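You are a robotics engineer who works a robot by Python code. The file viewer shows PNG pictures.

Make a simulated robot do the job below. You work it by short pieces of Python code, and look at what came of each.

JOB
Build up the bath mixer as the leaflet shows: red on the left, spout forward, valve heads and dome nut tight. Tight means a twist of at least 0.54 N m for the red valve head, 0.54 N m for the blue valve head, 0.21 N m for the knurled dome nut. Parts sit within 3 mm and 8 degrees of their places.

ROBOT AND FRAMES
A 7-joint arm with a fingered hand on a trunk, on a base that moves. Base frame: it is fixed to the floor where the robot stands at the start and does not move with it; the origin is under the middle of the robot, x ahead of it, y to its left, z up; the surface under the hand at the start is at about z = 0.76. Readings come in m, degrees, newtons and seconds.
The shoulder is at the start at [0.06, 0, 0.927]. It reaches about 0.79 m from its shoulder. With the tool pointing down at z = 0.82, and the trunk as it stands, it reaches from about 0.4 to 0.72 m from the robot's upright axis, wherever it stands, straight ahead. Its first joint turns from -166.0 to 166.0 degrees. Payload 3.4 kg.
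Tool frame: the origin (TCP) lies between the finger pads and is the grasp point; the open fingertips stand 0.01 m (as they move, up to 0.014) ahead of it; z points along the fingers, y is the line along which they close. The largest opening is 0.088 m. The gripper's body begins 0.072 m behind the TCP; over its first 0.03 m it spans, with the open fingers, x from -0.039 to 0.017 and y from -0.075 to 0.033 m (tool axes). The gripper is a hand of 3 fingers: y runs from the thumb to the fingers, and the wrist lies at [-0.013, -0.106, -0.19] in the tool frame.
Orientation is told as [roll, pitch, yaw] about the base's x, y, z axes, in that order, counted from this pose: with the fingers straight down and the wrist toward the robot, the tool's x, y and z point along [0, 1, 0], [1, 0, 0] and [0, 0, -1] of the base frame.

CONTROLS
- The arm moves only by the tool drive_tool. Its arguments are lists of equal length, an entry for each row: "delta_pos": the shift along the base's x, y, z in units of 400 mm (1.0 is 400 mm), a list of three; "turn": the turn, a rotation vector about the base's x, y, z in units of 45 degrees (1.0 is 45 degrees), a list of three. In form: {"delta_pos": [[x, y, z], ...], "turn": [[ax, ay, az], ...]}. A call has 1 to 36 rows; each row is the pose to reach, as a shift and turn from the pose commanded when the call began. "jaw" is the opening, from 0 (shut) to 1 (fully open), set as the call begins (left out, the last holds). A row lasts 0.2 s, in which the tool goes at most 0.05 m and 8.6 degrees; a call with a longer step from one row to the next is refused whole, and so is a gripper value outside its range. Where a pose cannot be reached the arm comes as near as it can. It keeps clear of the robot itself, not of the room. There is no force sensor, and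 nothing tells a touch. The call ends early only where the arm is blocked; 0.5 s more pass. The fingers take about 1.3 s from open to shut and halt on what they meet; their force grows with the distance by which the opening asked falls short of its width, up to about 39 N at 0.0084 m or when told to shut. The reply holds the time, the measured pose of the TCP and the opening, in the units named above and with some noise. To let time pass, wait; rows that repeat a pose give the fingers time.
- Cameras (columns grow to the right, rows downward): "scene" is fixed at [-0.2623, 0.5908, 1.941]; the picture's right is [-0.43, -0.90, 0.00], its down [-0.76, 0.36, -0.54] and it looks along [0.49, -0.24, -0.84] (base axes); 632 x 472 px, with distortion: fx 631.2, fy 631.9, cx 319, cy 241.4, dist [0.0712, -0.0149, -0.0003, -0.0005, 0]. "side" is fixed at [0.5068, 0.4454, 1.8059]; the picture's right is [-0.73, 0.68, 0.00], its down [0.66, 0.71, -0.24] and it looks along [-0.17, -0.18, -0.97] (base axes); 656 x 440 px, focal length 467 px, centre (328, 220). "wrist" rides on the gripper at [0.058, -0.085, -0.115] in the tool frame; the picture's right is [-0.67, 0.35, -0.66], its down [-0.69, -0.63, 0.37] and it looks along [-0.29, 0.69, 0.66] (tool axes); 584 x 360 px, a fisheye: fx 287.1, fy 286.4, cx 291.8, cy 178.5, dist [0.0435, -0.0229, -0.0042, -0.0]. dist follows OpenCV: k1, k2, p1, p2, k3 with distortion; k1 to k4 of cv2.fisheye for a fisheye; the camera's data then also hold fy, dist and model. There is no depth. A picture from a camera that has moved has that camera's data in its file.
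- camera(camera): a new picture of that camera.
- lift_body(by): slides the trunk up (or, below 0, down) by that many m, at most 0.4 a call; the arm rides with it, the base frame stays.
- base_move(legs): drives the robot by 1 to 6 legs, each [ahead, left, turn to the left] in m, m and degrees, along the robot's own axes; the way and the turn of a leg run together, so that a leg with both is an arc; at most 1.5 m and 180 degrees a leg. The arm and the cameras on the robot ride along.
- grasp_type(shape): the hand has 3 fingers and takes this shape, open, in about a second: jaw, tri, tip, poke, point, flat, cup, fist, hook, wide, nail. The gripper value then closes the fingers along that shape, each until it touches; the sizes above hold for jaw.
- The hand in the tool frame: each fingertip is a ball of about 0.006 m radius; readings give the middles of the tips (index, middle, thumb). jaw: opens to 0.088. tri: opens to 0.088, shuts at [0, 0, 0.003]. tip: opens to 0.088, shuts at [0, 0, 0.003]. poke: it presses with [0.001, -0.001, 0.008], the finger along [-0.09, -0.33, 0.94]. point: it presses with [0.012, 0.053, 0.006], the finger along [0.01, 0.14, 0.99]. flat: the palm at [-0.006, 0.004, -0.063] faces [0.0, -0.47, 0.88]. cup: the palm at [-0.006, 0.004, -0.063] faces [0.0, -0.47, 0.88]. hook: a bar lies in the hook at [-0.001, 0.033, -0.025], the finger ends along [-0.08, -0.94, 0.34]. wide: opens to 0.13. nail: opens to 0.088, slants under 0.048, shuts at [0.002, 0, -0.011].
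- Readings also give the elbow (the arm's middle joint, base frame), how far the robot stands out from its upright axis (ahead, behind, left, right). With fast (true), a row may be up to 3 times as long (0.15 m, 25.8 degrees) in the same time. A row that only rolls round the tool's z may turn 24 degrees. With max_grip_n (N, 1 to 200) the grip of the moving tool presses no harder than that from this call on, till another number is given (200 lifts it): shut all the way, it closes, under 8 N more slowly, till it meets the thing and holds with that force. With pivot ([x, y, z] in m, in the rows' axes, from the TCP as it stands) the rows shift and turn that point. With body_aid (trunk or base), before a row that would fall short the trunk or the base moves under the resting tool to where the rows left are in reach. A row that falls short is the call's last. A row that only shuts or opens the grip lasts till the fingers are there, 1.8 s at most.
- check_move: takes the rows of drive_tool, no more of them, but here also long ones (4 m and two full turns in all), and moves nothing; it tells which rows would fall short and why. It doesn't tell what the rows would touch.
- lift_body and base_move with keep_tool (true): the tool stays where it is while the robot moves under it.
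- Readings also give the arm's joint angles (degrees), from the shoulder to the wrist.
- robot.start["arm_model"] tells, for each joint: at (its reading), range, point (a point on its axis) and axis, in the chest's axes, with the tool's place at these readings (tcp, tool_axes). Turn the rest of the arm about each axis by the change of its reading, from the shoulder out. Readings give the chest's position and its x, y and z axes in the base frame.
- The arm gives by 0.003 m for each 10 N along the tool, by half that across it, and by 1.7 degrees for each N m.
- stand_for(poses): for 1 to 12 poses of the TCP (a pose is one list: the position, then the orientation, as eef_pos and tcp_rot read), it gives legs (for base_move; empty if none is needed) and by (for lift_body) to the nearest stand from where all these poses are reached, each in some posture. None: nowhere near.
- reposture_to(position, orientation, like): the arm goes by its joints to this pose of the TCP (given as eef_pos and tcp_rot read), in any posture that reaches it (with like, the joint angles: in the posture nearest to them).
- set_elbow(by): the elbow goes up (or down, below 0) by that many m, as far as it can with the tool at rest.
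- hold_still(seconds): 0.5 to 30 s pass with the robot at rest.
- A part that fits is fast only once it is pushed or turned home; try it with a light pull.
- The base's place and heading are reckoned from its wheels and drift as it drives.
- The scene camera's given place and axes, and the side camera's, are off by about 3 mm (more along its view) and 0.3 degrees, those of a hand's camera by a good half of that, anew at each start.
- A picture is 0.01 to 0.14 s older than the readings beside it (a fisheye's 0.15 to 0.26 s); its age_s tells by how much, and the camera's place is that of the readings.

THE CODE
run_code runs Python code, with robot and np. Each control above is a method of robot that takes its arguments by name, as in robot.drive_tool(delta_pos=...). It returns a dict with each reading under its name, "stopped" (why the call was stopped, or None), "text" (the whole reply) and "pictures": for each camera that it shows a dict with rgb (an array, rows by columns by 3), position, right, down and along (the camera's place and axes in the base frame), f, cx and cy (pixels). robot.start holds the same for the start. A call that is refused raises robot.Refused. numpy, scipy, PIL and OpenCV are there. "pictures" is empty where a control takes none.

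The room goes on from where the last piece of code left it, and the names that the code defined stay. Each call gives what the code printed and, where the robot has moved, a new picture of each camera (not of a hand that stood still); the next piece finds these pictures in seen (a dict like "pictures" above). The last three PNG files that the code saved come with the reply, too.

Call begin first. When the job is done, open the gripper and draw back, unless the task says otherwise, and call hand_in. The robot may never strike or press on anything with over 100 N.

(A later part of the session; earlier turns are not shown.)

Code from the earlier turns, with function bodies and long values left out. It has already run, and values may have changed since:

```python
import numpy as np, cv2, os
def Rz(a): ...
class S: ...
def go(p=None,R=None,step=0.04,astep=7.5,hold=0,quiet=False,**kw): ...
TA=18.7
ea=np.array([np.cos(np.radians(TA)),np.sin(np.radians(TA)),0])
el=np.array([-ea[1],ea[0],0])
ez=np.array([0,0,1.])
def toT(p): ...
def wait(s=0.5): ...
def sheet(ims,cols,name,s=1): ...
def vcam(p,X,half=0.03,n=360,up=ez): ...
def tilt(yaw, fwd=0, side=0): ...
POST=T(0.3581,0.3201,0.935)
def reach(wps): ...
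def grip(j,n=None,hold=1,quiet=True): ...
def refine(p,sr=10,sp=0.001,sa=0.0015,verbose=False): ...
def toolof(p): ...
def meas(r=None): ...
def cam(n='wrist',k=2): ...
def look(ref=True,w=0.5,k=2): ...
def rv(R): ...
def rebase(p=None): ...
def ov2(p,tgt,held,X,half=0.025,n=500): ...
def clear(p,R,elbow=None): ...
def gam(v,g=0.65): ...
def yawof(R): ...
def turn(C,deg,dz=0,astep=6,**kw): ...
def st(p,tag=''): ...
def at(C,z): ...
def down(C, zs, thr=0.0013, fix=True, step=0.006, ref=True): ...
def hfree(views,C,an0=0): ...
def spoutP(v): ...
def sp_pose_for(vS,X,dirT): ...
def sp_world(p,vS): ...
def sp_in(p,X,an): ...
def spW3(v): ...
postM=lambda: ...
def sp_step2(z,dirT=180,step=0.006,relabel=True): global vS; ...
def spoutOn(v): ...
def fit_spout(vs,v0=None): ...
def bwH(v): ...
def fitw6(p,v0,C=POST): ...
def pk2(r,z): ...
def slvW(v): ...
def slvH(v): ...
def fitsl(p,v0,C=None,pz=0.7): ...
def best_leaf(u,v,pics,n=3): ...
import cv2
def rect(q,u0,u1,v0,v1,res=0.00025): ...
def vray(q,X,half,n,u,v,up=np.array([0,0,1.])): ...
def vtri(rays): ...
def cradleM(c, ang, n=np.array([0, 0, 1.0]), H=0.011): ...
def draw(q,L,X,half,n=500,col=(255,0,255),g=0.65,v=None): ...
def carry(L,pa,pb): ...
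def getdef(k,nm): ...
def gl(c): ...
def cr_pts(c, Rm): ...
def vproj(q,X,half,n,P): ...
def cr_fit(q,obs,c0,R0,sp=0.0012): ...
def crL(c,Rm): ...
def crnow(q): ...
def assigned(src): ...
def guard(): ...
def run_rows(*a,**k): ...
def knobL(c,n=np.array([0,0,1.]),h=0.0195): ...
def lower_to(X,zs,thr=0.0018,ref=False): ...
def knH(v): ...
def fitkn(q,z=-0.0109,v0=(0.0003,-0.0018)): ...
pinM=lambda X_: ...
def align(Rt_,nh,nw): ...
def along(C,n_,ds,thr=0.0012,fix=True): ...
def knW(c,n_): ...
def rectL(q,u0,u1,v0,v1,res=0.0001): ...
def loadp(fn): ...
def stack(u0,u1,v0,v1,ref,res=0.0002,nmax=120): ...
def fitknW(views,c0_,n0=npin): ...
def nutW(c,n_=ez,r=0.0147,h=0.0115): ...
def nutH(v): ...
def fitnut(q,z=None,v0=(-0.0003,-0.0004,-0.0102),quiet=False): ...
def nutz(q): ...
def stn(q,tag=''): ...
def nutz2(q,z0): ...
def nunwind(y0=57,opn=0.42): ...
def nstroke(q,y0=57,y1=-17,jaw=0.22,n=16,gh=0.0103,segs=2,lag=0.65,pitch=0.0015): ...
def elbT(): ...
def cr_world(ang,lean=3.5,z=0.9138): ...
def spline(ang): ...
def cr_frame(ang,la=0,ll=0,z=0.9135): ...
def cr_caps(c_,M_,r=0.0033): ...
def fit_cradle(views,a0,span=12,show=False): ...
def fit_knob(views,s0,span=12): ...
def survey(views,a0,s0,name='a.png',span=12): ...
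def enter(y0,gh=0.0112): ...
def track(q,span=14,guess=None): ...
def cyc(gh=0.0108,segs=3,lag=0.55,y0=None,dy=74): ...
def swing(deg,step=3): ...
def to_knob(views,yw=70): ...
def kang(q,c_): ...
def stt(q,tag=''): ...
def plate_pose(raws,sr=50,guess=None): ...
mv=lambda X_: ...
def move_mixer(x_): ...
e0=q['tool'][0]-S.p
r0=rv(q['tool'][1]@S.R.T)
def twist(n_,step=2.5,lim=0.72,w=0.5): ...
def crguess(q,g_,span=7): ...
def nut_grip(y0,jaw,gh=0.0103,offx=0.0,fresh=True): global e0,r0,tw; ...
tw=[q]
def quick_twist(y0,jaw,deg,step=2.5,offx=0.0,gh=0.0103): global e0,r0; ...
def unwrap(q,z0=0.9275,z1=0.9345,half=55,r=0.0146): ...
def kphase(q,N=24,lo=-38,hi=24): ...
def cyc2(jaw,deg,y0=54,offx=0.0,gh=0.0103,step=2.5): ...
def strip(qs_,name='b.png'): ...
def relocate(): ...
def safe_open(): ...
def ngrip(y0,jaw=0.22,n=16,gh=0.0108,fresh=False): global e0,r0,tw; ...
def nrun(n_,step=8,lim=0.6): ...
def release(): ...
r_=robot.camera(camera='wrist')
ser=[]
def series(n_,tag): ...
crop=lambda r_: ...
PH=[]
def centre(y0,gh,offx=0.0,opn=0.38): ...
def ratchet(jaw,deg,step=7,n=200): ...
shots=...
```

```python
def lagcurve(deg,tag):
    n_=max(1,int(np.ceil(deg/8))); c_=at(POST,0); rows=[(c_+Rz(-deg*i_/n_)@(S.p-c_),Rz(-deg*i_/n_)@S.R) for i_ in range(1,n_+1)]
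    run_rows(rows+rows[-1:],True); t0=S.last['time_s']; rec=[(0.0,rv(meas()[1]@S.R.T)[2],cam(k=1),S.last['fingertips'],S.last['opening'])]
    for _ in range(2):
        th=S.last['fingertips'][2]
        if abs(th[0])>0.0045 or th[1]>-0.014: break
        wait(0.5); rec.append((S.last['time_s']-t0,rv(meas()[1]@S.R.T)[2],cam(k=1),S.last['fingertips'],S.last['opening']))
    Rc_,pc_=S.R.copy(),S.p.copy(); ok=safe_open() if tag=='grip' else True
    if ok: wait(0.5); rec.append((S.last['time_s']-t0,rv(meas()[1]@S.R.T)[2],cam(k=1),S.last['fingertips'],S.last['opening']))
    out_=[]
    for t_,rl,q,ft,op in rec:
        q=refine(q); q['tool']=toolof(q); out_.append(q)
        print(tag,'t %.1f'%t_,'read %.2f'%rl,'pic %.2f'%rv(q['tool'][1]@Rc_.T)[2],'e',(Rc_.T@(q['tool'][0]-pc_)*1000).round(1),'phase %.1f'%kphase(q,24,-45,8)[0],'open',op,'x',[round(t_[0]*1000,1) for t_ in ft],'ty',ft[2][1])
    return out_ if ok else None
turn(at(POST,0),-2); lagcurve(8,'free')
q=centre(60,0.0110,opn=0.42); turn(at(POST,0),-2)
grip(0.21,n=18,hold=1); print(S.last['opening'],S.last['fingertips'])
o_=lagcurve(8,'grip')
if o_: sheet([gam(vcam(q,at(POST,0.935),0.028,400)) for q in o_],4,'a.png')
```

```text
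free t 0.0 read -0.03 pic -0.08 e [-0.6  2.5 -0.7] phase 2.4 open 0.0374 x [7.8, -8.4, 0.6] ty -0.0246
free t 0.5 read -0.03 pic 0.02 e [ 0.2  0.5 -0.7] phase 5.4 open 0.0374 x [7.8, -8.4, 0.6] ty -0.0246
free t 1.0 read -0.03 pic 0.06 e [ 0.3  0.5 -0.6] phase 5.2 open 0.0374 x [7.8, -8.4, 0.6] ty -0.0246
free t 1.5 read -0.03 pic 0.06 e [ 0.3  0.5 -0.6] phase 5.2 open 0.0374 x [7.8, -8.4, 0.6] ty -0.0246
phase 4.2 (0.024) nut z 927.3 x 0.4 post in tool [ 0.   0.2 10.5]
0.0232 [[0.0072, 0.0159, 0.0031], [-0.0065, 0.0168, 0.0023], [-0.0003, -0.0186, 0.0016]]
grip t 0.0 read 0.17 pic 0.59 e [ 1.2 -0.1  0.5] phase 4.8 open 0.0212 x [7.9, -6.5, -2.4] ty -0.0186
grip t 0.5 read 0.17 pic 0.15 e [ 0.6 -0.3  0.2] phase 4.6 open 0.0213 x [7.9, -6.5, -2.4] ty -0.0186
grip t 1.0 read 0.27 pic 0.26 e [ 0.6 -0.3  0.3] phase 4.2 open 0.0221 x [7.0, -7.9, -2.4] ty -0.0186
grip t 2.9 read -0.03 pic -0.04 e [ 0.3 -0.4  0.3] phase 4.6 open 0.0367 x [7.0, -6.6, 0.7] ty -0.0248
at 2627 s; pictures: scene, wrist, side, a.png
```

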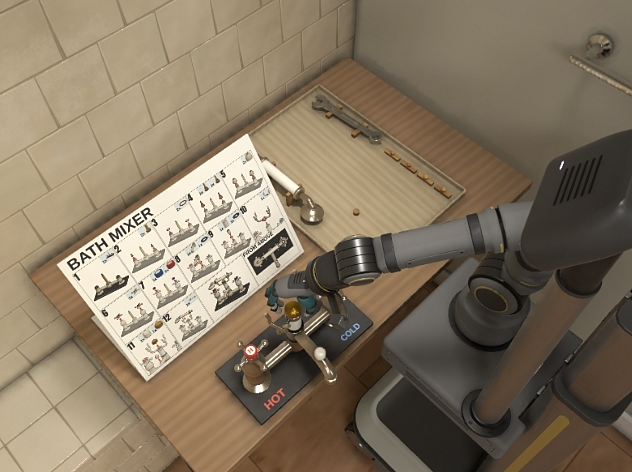

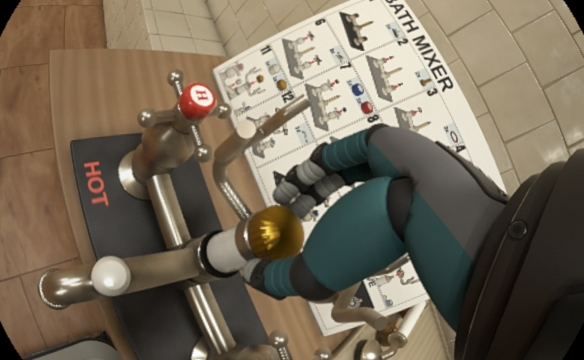

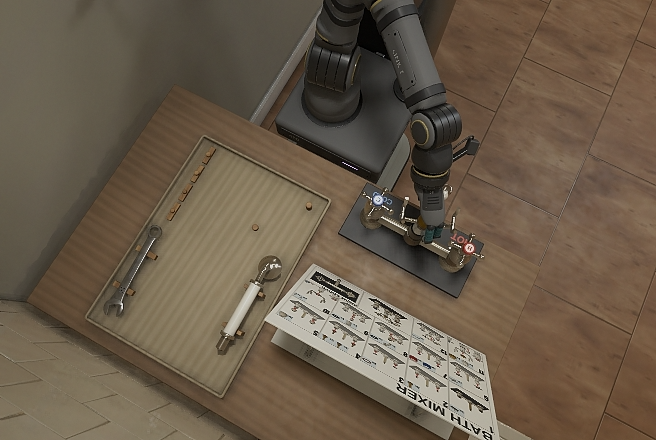

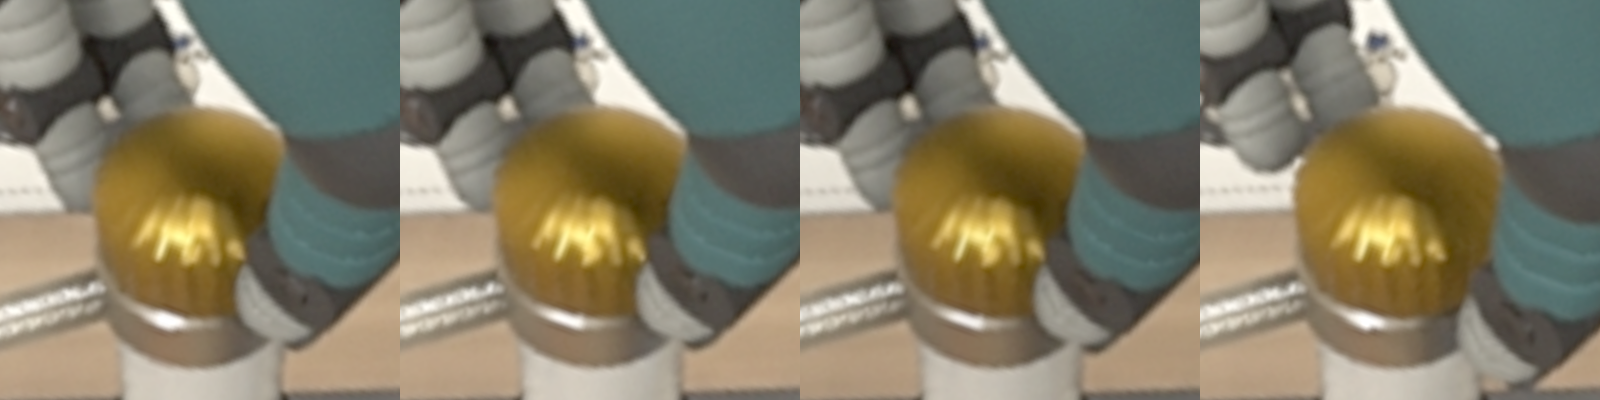

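```python
import inspect
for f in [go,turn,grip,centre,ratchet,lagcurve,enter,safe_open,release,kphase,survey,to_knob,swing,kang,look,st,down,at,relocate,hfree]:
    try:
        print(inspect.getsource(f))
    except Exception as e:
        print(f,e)
st()
```

```text
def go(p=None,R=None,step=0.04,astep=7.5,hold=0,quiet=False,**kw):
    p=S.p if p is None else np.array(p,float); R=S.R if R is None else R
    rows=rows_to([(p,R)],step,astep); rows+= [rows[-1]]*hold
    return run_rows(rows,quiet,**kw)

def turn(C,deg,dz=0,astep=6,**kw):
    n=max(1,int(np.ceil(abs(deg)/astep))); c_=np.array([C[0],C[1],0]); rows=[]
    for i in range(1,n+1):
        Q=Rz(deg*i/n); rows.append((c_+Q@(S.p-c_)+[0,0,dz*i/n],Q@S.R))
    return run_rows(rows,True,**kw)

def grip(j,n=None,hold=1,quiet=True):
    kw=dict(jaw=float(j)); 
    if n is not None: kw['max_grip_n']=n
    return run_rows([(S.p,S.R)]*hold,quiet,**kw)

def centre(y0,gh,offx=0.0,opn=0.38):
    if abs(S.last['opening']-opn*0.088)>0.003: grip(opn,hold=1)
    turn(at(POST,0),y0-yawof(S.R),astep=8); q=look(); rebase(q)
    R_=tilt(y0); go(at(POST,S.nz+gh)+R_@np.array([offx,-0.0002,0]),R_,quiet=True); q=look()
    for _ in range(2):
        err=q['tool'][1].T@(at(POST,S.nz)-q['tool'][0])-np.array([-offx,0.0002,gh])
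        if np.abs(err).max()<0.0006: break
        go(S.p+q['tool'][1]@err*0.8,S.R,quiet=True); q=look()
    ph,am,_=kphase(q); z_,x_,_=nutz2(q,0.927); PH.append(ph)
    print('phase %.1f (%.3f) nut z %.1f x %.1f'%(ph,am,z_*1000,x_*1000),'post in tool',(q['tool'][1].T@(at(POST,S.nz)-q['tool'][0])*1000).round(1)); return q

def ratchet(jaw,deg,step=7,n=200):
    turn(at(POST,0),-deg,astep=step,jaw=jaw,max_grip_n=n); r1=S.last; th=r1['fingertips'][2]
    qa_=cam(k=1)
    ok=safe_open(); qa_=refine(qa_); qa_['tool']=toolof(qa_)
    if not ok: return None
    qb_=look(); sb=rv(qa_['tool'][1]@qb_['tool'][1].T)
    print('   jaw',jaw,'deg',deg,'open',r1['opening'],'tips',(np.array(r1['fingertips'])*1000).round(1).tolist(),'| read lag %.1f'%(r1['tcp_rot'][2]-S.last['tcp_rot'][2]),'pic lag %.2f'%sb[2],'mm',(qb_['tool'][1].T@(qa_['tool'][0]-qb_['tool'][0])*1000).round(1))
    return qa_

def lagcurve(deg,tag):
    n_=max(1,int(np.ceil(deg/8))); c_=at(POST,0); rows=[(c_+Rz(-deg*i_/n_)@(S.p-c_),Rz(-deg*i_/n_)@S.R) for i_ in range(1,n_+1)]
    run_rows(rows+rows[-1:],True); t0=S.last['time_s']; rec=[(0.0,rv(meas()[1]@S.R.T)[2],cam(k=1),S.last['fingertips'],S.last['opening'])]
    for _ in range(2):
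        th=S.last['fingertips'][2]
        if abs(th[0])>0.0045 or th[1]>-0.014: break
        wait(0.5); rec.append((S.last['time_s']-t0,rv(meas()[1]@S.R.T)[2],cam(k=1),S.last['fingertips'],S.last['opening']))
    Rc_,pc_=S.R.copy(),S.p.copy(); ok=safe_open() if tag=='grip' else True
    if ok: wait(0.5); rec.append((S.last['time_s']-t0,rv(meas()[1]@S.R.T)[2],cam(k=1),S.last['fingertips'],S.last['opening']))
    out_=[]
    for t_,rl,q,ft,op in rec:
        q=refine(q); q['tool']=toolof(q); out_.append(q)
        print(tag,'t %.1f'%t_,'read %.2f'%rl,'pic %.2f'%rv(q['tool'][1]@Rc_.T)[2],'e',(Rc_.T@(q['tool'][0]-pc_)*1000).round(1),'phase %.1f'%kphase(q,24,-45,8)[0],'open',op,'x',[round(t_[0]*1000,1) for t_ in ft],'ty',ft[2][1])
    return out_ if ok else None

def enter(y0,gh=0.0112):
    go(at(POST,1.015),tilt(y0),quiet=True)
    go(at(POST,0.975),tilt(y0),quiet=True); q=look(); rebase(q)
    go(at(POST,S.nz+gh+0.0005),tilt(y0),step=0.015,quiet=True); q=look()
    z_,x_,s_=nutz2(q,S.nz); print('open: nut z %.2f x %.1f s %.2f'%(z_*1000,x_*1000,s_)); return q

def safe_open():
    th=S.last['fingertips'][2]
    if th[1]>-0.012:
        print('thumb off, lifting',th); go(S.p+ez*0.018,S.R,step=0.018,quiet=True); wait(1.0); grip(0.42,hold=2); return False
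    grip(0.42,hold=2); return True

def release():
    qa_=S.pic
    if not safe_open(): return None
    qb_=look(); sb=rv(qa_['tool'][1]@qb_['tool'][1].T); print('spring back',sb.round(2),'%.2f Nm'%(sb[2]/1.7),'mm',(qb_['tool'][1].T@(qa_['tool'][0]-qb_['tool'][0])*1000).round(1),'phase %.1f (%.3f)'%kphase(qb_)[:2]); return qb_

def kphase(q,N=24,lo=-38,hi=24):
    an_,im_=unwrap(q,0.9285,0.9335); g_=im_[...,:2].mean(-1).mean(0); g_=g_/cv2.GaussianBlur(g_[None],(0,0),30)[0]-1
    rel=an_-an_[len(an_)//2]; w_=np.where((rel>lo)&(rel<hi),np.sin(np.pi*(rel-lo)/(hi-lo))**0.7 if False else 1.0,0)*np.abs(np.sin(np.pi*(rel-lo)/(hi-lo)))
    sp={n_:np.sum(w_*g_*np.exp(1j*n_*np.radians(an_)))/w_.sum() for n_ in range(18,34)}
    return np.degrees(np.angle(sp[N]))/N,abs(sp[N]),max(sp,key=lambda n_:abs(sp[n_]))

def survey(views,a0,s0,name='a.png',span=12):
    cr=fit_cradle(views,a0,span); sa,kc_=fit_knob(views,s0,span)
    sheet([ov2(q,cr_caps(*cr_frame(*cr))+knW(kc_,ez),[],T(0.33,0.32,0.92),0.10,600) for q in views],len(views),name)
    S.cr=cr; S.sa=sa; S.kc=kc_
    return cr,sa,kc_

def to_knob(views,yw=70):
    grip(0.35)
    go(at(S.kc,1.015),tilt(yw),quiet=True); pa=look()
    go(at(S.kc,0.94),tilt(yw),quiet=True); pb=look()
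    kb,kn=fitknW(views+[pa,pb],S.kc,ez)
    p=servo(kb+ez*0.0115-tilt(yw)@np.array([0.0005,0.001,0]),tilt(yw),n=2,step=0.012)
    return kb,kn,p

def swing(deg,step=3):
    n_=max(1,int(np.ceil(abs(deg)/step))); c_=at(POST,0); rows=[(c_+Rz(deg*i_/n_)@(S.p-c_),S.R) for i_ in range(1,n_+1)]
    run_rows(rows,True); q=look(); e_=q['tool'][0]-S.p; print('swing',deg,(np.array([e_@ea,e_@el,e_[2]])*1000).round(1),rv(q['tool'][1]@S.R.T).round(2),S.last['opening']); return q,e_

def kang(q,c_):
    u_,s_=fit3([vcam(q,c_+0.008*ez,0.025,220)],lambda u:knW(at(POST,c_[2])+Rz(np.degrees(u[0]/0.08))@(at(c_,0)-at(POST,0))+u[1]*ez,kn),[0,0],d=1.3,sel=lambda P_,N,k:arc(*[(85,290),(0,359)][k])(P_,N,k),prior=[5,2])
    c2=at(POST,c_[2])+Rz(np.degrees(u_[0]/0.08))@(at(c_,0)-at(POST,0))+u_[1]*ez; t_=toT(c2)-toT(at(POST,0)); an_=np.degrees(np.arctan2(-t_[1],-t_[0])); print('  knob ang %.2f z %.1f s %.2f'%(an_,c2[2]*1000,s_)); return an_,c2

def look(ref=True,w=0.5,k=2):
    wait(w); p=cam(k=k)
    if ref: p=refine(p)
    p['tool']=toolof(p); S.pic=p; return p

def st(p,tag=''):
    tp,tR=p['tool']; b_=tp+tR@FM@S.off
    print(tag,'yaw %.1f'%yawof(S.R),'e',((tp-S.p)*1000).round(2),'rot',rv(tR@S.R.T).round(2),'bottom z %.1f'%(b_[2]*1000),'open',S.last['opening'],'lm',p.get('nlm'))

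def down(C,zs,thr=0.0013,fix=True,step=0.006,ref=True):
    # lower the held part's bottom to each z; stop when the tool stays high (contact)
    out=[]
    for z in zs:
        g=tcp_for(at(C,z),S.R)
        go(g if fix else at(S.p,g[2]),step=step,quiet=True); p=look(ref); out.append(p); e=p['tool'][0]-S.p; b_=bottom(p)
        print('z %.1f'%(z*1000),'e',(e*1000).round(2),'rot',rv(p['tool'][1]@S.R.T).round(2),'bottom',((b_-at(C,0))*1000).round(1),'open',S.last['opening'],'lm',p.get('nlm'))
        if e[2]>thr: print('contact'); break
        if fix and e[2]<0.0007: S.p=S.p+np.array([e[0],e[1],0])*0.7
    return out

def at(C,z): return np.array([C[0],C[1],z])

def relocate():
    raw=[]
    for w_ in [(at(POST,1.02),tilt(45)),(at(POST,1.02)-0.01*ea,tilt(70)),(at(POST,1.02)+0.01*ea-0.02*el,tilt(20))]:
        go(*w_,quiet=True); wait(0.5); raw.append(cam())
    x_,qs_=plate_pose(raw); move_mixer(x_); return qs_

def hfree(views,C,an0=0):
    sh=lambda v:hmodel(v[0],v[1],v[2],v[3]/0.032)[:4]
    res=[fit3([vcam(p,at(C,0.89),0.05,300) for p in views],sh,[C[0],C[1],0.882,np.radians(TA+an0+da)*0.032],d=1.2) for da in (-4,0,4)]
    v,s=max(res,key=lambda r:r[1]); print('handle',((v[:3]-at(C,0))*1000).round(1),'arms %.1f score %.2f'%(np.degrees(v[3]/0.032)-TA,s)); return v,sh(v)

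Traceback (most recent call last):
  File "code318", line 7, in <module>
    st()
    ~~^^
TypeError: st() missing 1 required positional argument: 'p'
at 2627 s; pictures: none, as the robot has not moved
```

```python
print(S.last['text'])
q=centre(60,0.0112,opn=0.42)
qa=ratchet(0.20,12,step=6)
q=centre(60,0.0112,opn=0.42)
print(PH[-6:])
```

```text
time_s: 2626.5
eef_pos: [0.2176, 0.4149, 0.9377]
tcp_rot: [0.0, 0.0, 50.2]
opening: 0.0367
shape: tri
fingertips: [[0.007, 0.025, 0.0032], [-0.0066, 0.025, 0.0036], [0.0007, -0.0248, 0.0012]]
joint angles: [-9.5, -16.4, 45.2, 119.0, -5.8, 38.9, 29.1]
elbow: [0.0536, 0.0345, 1.183]
trunk travel left (down, up): [-0.402, 0.188]
robot x, y, heading: [0.0557, 0.0202, 19.1]
stands out: [0.335, 0.275, 0.359, 0.281]
chest position: [0.0542, 0.0192, 0.9293]
chest axes: [[0.9465, 0.3227, 0.0008], [-0.3227, 0.9465, -0.0009], [-0.0011, 0.0006, 1.0]]
phase 4.1 (0.027) nut z 926.7 x 0.2 post in tool [-0.2  0.2 10.8]
   jaw 0.2 deg 12 open 0.0232 tips [[8.3, 16.1, 3.5], [-7.0, 17.6, 2.7], [-1.2, -18.5, 1.1]] | read lag 0.0 pic lag 0.31 mm [-0.1  0.2 -0. ]
phase 3.9 (0.025) nut z 926.7 x 0.3 post in tool [-0.5 -0.1 10.7]
[np.float64(-5.942058344738663), np.float64(-6.2436828040005246), np.float64(4.385040094068729), np.float64(4.219487066998243), np.float64(4.06267172873731), np.float64(3.933257466665205)]
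at 2635 s; pictures: scene, wrist, side
```

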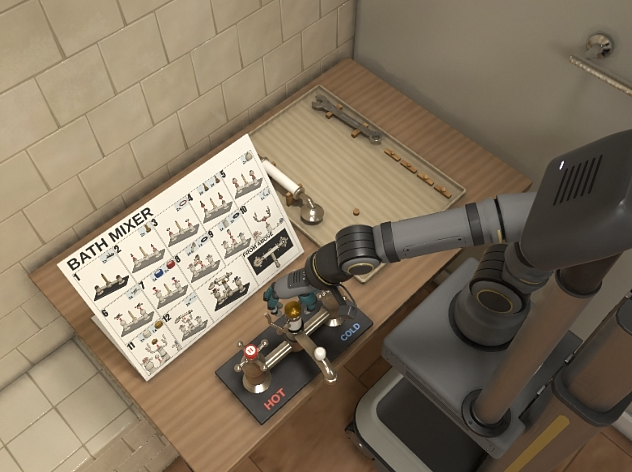

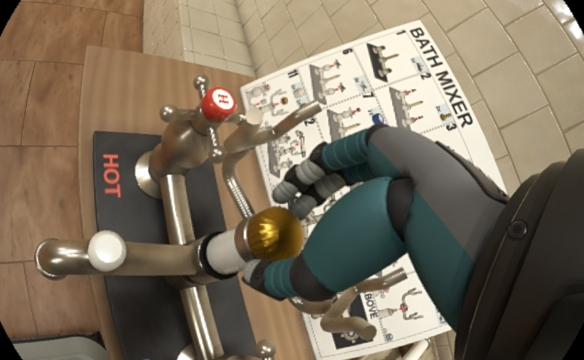

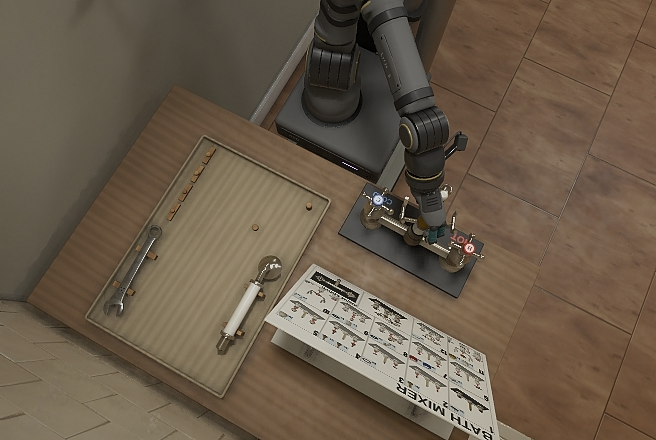

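```python
go(at(S.p,1.018),S.R,step=0.02,quiet=True)
go(at(POST,1.018),tilt(45),quiet=True); v1=look()
go(at(POST,1.018)-0.01*ea,tilt(70),quiet=True); v2=look()
print(survey([v1,v2],20,-7))
```

```text
cradle ang 16.1 lean a -0.1 l 0.9 score 0.50
spout ang -7.9 r 80.3 knob z 882.7 score 0.82
(array([16.1132, -0.1052,  0.8526]), np.float64(-7.88193703622425), array([0.1412, 0.3989, 0.8827]))
at 2640 s; pictures: scene, wrist, side, a.png
```

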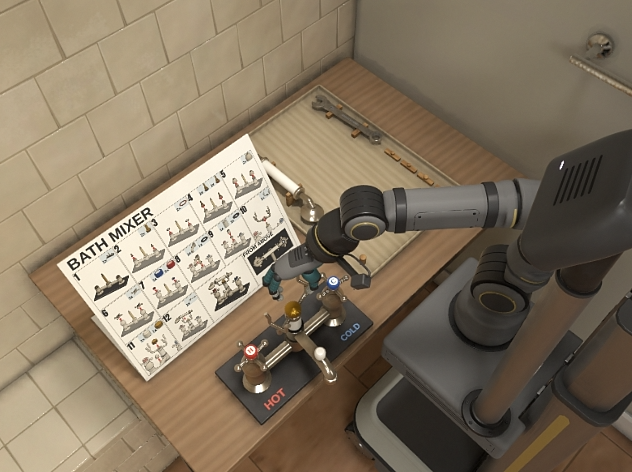

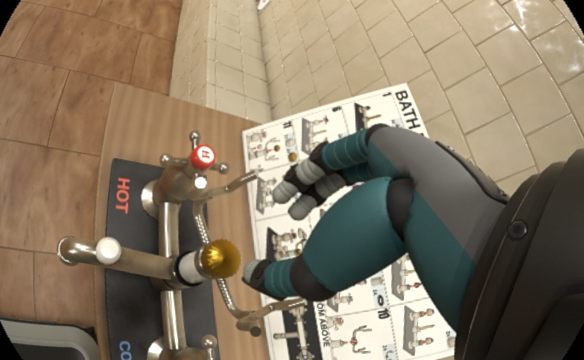

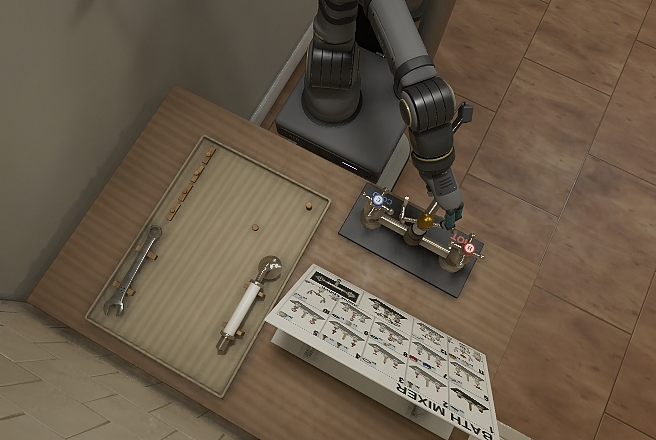

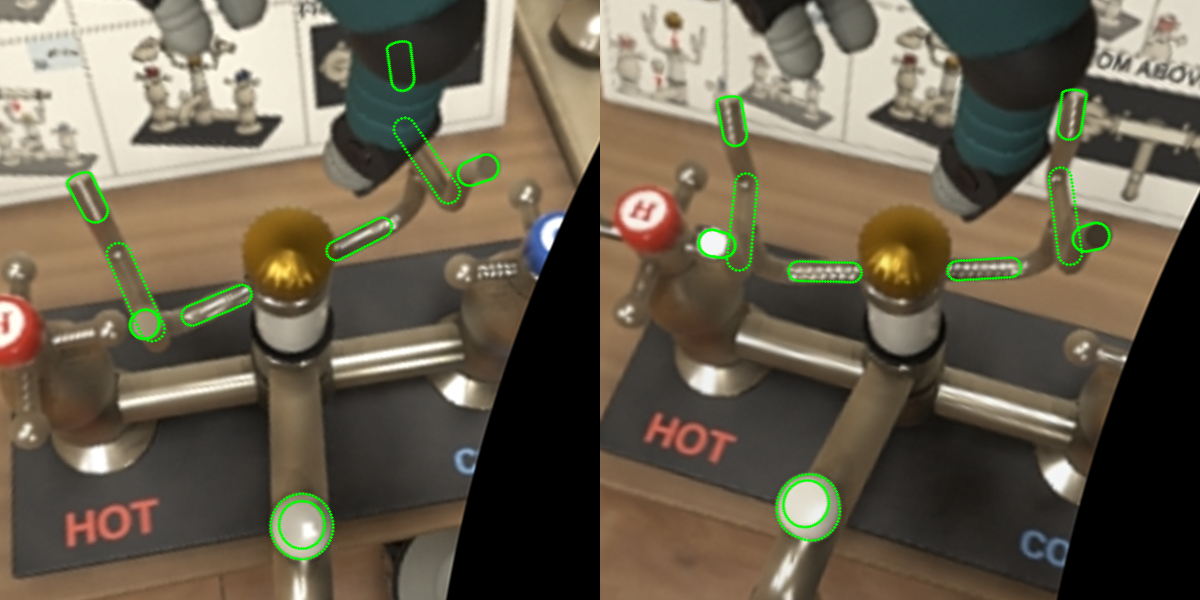

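```python
def forkC(ang,s_=-1,z=0.977):
    u_=np.cos(np.radians(90+ang))*ea+np.sin(np.radians(90+ang))*el
    return at(POST,z)+s_*0.0478*u_
cr0=S.cr[0]
wps=[(forkC(cr0,z=1.02),tilt(TA+cr0)),(forkC(cr0),tilt(TA+cr0)),(forkC(-8),tilt(TA-8))]
print(reach(wps)[0],[clear(*w) for w in wps])
grip(0.85)
go(*wps[0],quiet=True); qa=look(); rebase(qa)
go(forkC(cr0,z=0.995),tilt(TA+cr0),step=0.02,quiet=True); qb=look()
c1=fit_cradle([v1,v2,qa,qb],cr0,4)
sheet([ov2(q,cr_caps(*cr_frame(*c1)),[],at(POST,0.95),0.10,600) for q in (qa,qb)],2,'a.png')
print(S.last['fingertips'],S.last['joint angles'])
```

```text
True [{'cam': np.float64(0.364), 'wrist': np.float64(0.374), 'body': np.float64(0.285), 'fore': np.float64(0.376), 'tips': np.float64(0.195)}, {'cam': np.float64(0.342), 'wrist': np.float64(0.353), 'body': np.float64(0.264), 'fore': np.float64(0.363), 'tips': np.float64(0.174)}, {'cam': np.float64(0.341), 'wrist': np.float64(0.378), 'body': np.float64(0.286), 'fore': np.float64(0.376), 'tips': np.float64(0.189)}]
cradle ang 16.1 lean a -0.2 l 0.9 score 0.52
[[0.0074, 0.045, 0.0031], [-0.0069, 0.0436, 0.0032], [0.0003, -0.0441, 0.0022]] [-5.9, -23.8, 40.7, 113.4, -4.2, 53.3, 33.9]
at 2644 s; pictures: scene, wrist, side, a.png
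```

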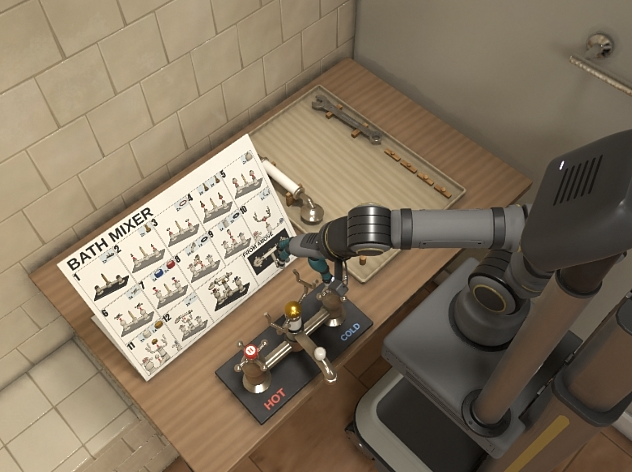

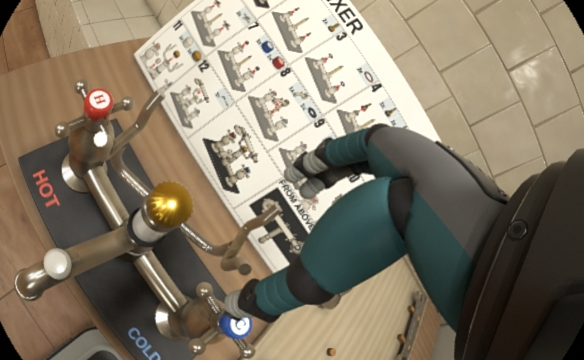

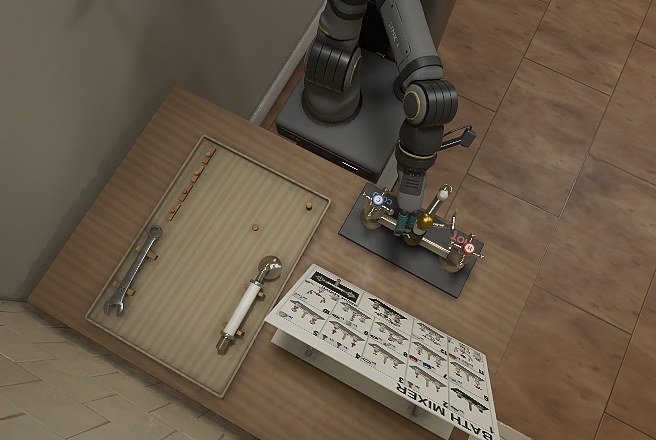

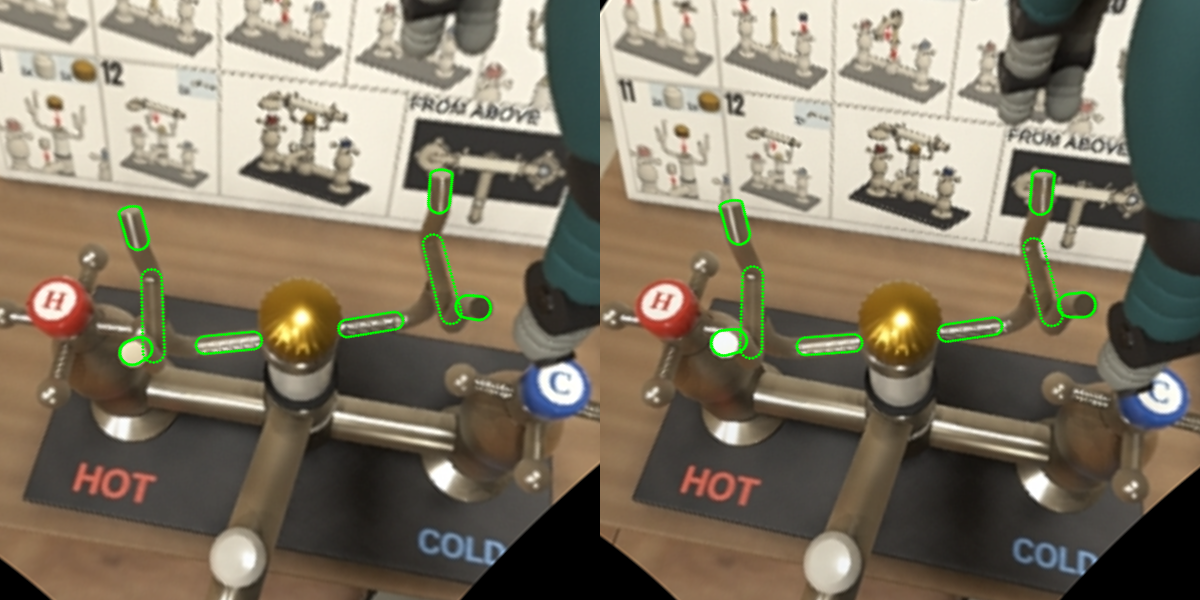

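```python
go(forkC(cr0,z=0.978),tilt(TA+cr0),step=0.012,quiet=True)
grip(0.64,n=5); qa=look(); print(S.last['fingertips'],S.last['opening'],'e',((qa['tool'][0]-S.p)*1000).round(1),'phase',kphase(qa)[:2])
turn(at(POST,0),-10,astep=2.5); qb=look()
print(S.last['fingertips'],S.last['opening'],'e',((qb['tool'][0]-S.p)*1000).round(1),rv(qb['tool'][1]@S.R.T).round(2),'phase',kphase(qb)[:2])
ca=fit_cradle([qa],cr0,4); cb=fit_cradle([qb],cr0-6,8); fit_knob([qb],-9,6)
sheet([ov2(q,cr_caps(*cr_frame(*c)),[],at(POST,0.95),0.10,600) for q,c in ((qa,ca),(qb,cb))],2,'a.png')
```

```text
[[0.0072, 0.0342, 0.0039], [-0.0076, 0.0345, 0.0028], [-0.0001, -0.0348, 0.0024]] 0.0559 e [ 0.1 -2.  -0.4] phase (np.float64(5.2912790217371946), np.float64(0.008753668189366308))
[[0.0079, 0.0343, 0.0028], [-0.0076, 0.0345, 0.0028], [-0.0001, -0.0348, 0.0024]] 0.0561 e [ 0.5 -1.2 -0.5] [-0.26  0.13  0.19] phase (np.float64(0.9276619417681334), np.float64(0.009332364258620916))
cradle ang 16.6 lean a 0.1 l 0.7 score 0.53
cradle ang 12.7 lean a -0.4 l 1.0 score 0.55
spout ang -8.6 r 80.3 knob z 879.7 score 0.90
at 2649 s; pictures: scene, wrist, side, a.png
```

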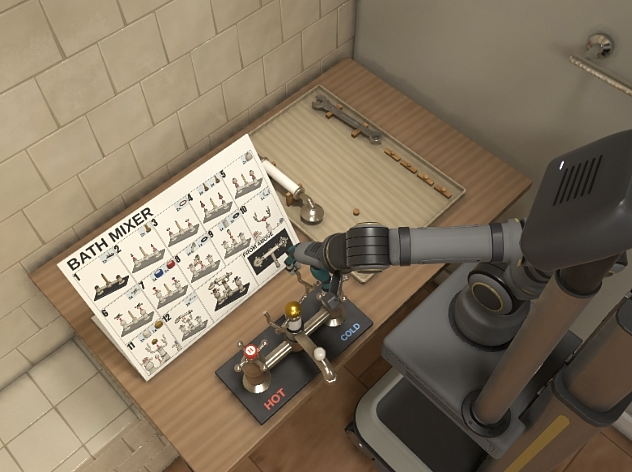

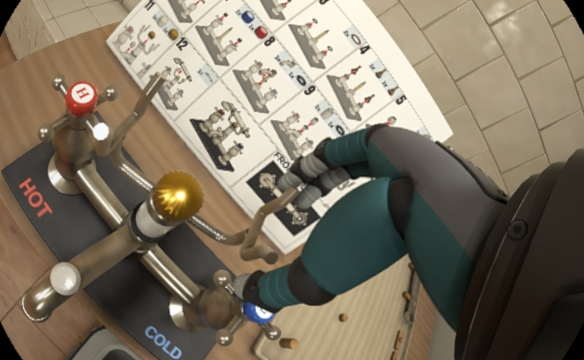

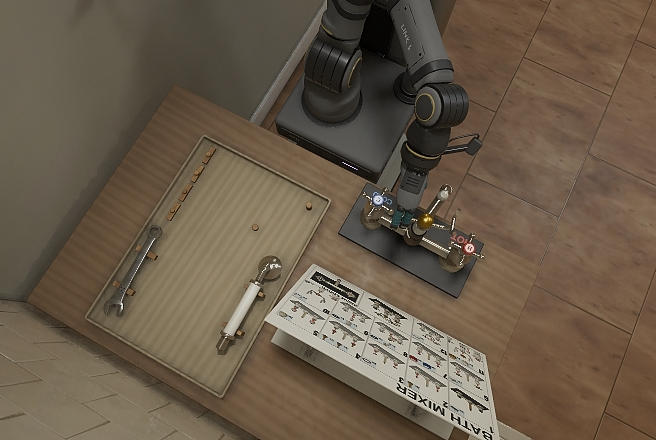

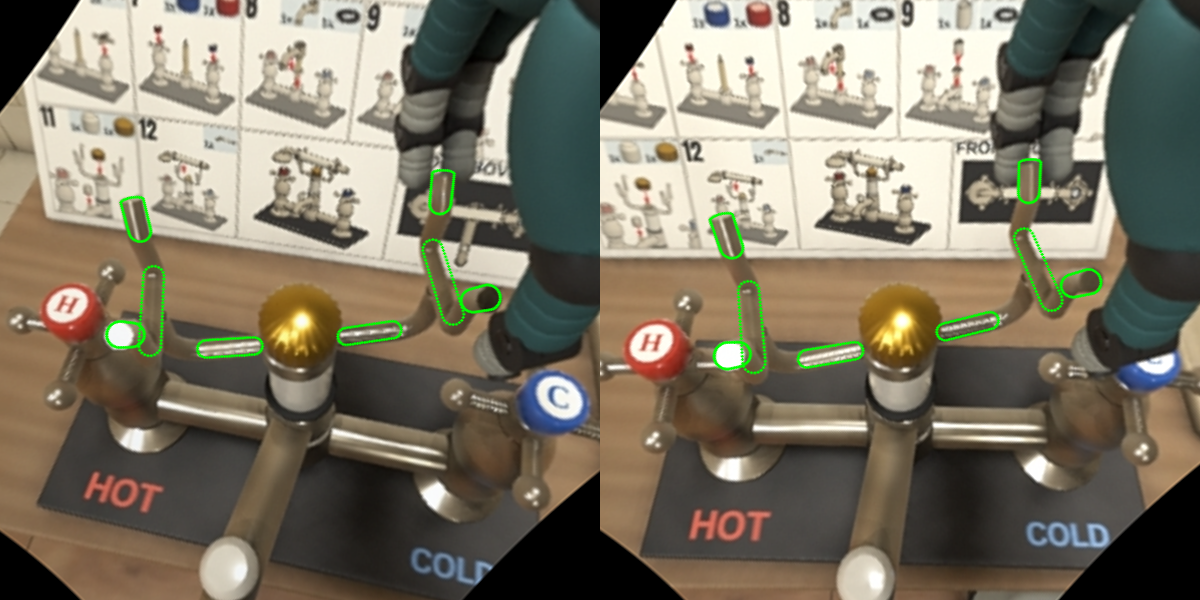

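```python
out=[]
g_=12.7
for d_ in (-10,-6):
    turn(at(POST,0),d_,astep=2.5); qb=look(); g_+=d_
    print(S.last['fingertips'],S.last['opening'],'e',((qb['tool'][0]-S.p)*1000).round(1),rv(qb['tool'][1]@S.R.T).round(2),'phase',kphase(qb)[:2])
    cb=fit_cradle([qb],g_,5); g_=cb[0]; fit_knob([qb],-11,7); out.append((qb,cb))
sheet([ov2(q,cr_caps(*cr_frame(*c)),[],at(POST,0.95),0.10,600) for q,c in out],2,'a.png')
```

```text
[[0.0076, 0.0336, 0.0027], [-0.0076, 0.0345, 0.0028], [-0.0001, -0.0348, 0.0024]] 0.0562 e [-0.3 -1.1 -0.6] [-0.06 -0.02  0.36] phase (np.float64(-7.300191057781103), np.float64(0.006747067696551155))
cradle ang 2.8 lean a -0.3 l 1.0 score 0.56
spout ang -10.3 r 80.4 knob z 879.7 score 0.89
[[0.0088, 0.0358, 0.0031], [-0.0076, 0.0345, 0.0028], [-0.0001, -0.0348, 0.0024]] 0.0565 e [ 0.7 -0.4 -1.4] [-0.31  0.12  0.06] phase (np.float64(5.512396585071607), np.float64(0.00978458184860649))
cradle ang 0.8 lean a -0.5 l 1.3 score 0.56
spout ang -10.6 r 80.5 knob z 880.0 score 0.84
at 2652 s; pictures: scene, wrist, side, a.png
```

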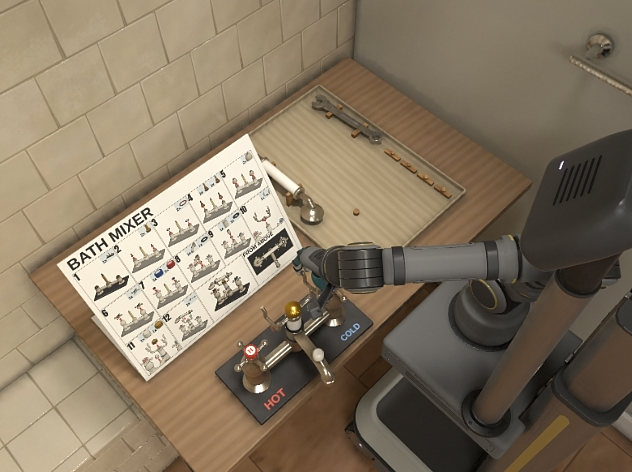

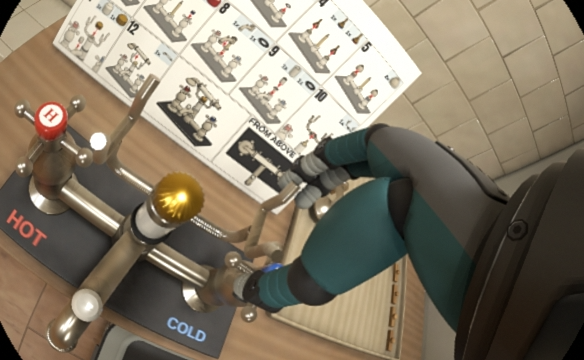

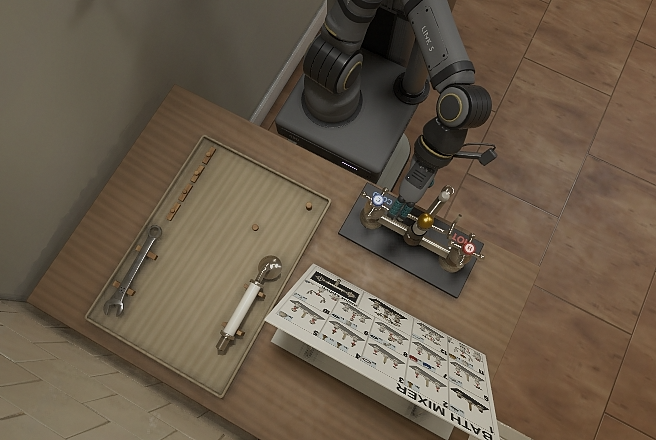

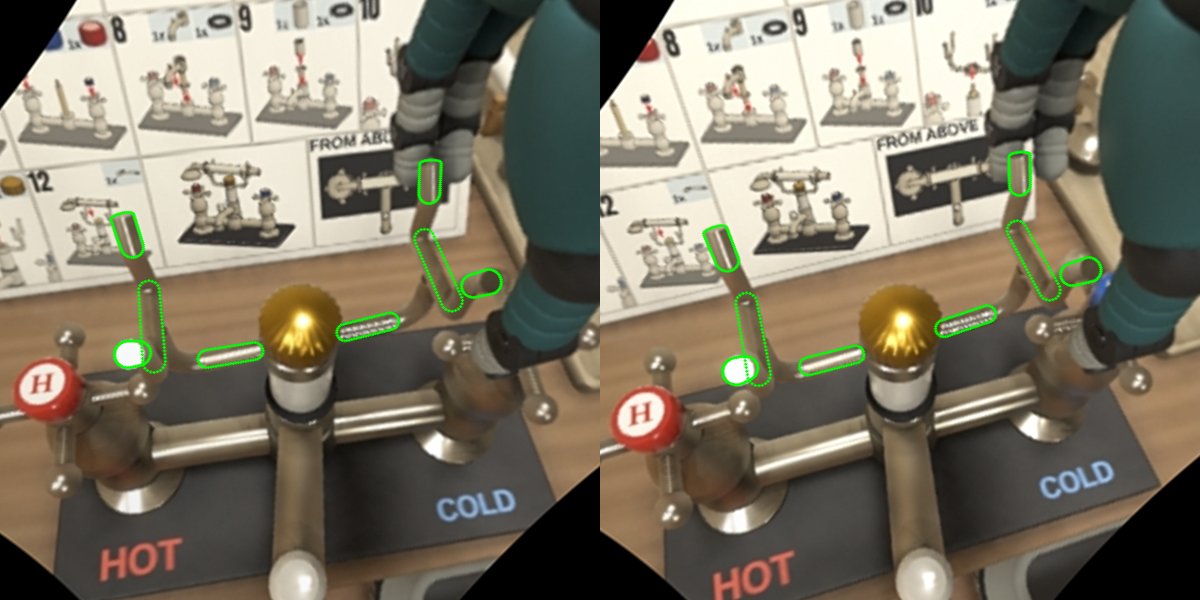

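```python
grip(0.85,n=200); go(at(S.p,1.018),S.R,step=0.02,quiet=True)
go(at(POST,1.018),tilt(45),quiet=True); v1=look()
go(at(POST,1.018)-0.01*ea,tilt(70),quiet=True); v2=look()
print(survey([v1,v2],0.8,-10.6,span=6)); print([np.round(kphase(q)[:2],3) for q in (v1,v2)])
print(S.last['joint angles'])
```

```text
cradle ang 1.5 lean a 0.1 l 0.8 score 0.48
spout ang -10.6 r 80.3 knob z 882.5 score 0.83
(array([1.4603, 0.0649, 0.8075]), np.float64(-10.641509378868097), array([0.1406, 0.4027, 0.8825]))
[array([-7.179,  0.005]), array([3.686, 0.003])]
[-19.4, -17.4, 28.7, 107.7, 12.0, 51.0, -6.1]
at 2657 s; pictures: scene, wrist, side, a.png
```

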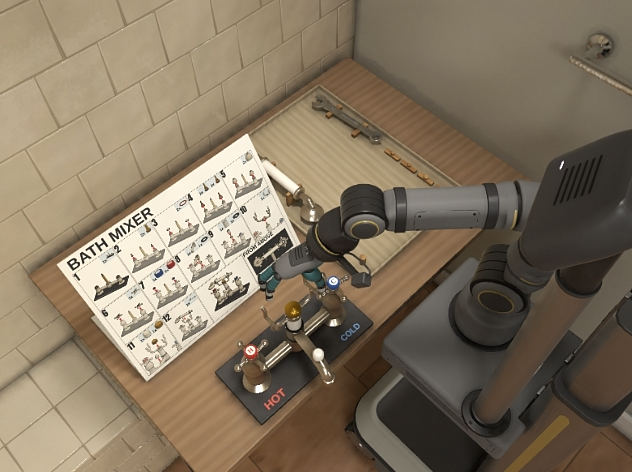

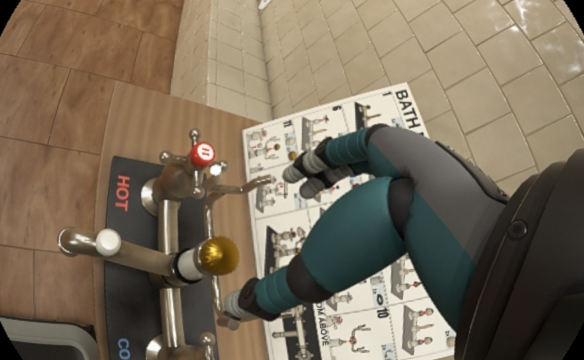

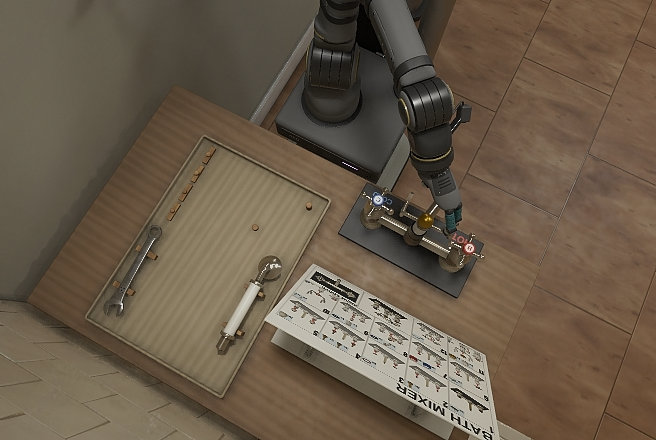

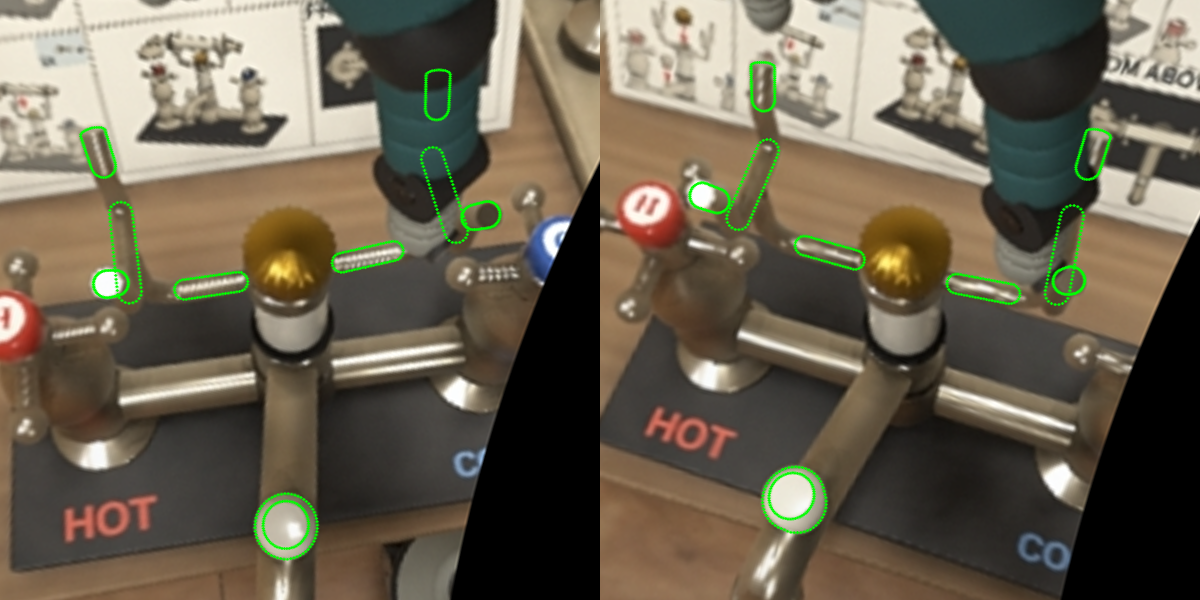

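```python
grip(0.42)
q=enter(45); print('phase',kphase(q)); K1=q
go(at(S.p,1.018),S.R,step=0.02,quiet=True)
kb,kn,p=to_knob([v1,v2])
print(toT(kb),kn,S.last['fingertips'])
sheet([ov2(p,knW(kb,kn),[],kb+0.008*ez,0.04,500),ov2(K1,[],[],at(POST,0.93),0.03,500)],2,'a.png')
```

```text
open: nut z 927.34 x 0.0 s 0.53
phase (np.float64(5.010437184949631), np.float64(0.020988208726793217), 26)
knob bottom [0.2617 0.3364 0.8825] top [0.2627 0.3366 0.8994] lean a,l deg [3.5 0.8] 0.485
 servo [-0.09  0.42  0.7 ] [-0.34  0.11  0.15] 51
 servo [-0.11 -0.04 -0.14] [ 0.16 -0.05  0.16] 55
[0.2617 0.3364 0.8825] [0.0537 0.032  0.998 ] [[0.0066, 0.0208, 0.003], [-0.0081, 0.0212, 0.0029], [-0.0004, -0.0217, 0.0019]]
at 2671 s; pictures: scene, wrist, side, a.png
```

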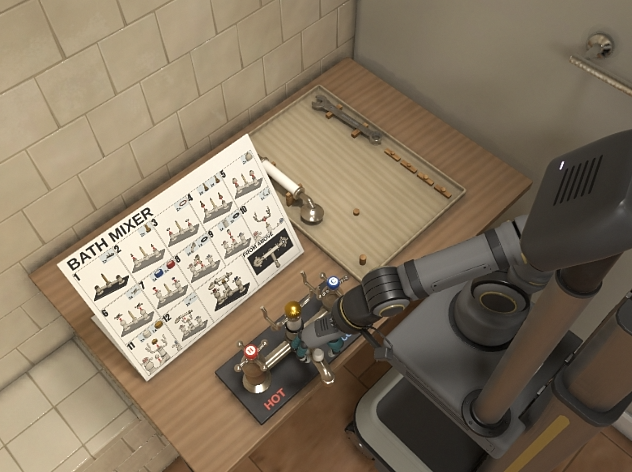

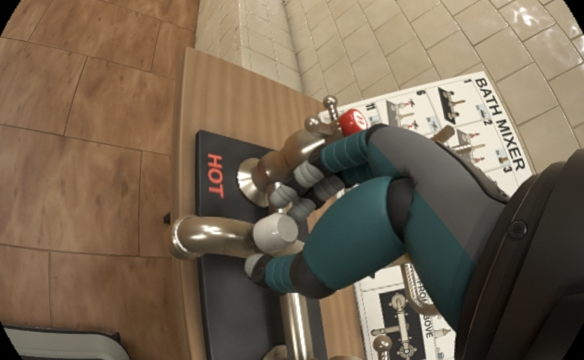

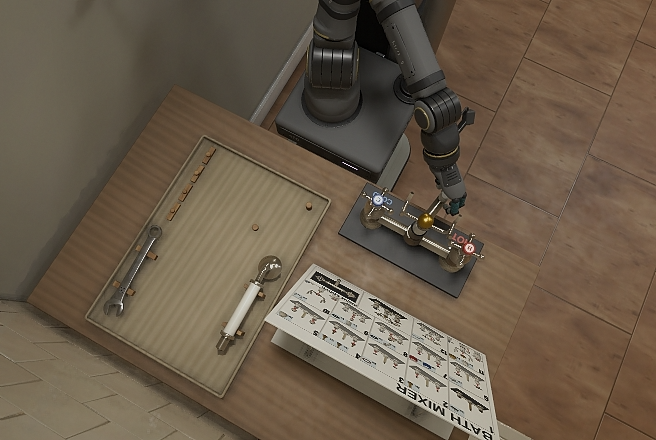

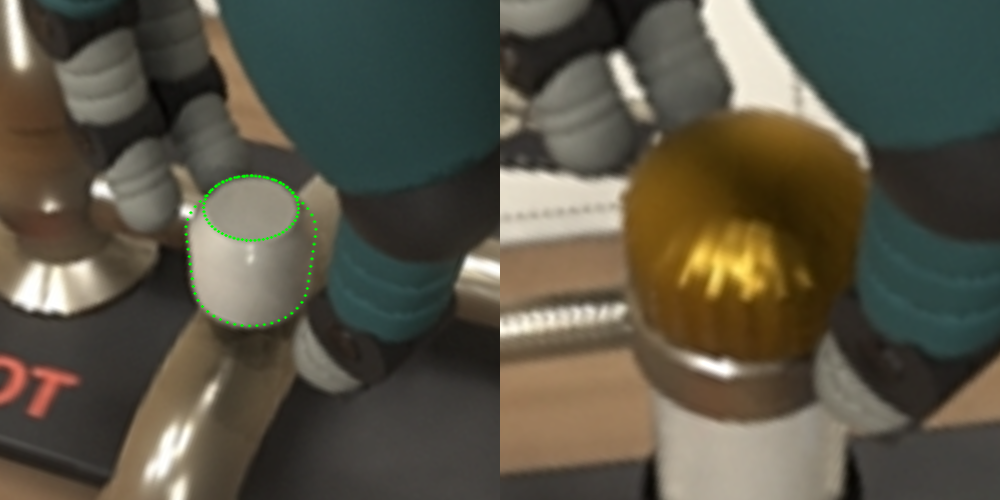

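```python
grip(0.14,n=14); q=look(); an,c=kang(q,kb)
tgt=S.MA+0.6
for it in range(3):
    d_=tgt-an
    if abs(d_)<0.35: break
    d_=min(d_,6)
    q,e_=swing(d_,step=2); c=at(POST,c[2])+Rz(d_)@(at(c,0)-at(POST,0)); an,c=kang(q,c)
sheet([ov2(q,knW(c,kn),[],c+0.008*ez,0.04,500)],1,'a.png')
```

```text
knob ang -10.18 z 882.4 s 0.54
swing 6 [0.9 1.8 0.4] [ 0.02  0.08 -0.06] 0.0154
  knob ang -6.90 z 882.3 s 0.47
swing 6 [0.5 1.7 0.9] [ 0.07  0.08 -0.  ] 0.0151
  knob ang -1.55 z 882.4 s 0.49
swing 0.9037492729702167 [0.5 0.4 0.6] [-0.06  0.07 -0.04] 0.0144
  knob ang 1.07 z 882.4 s 0.48
at 2678 s; pictures: scene, wrist, side, a.png
```

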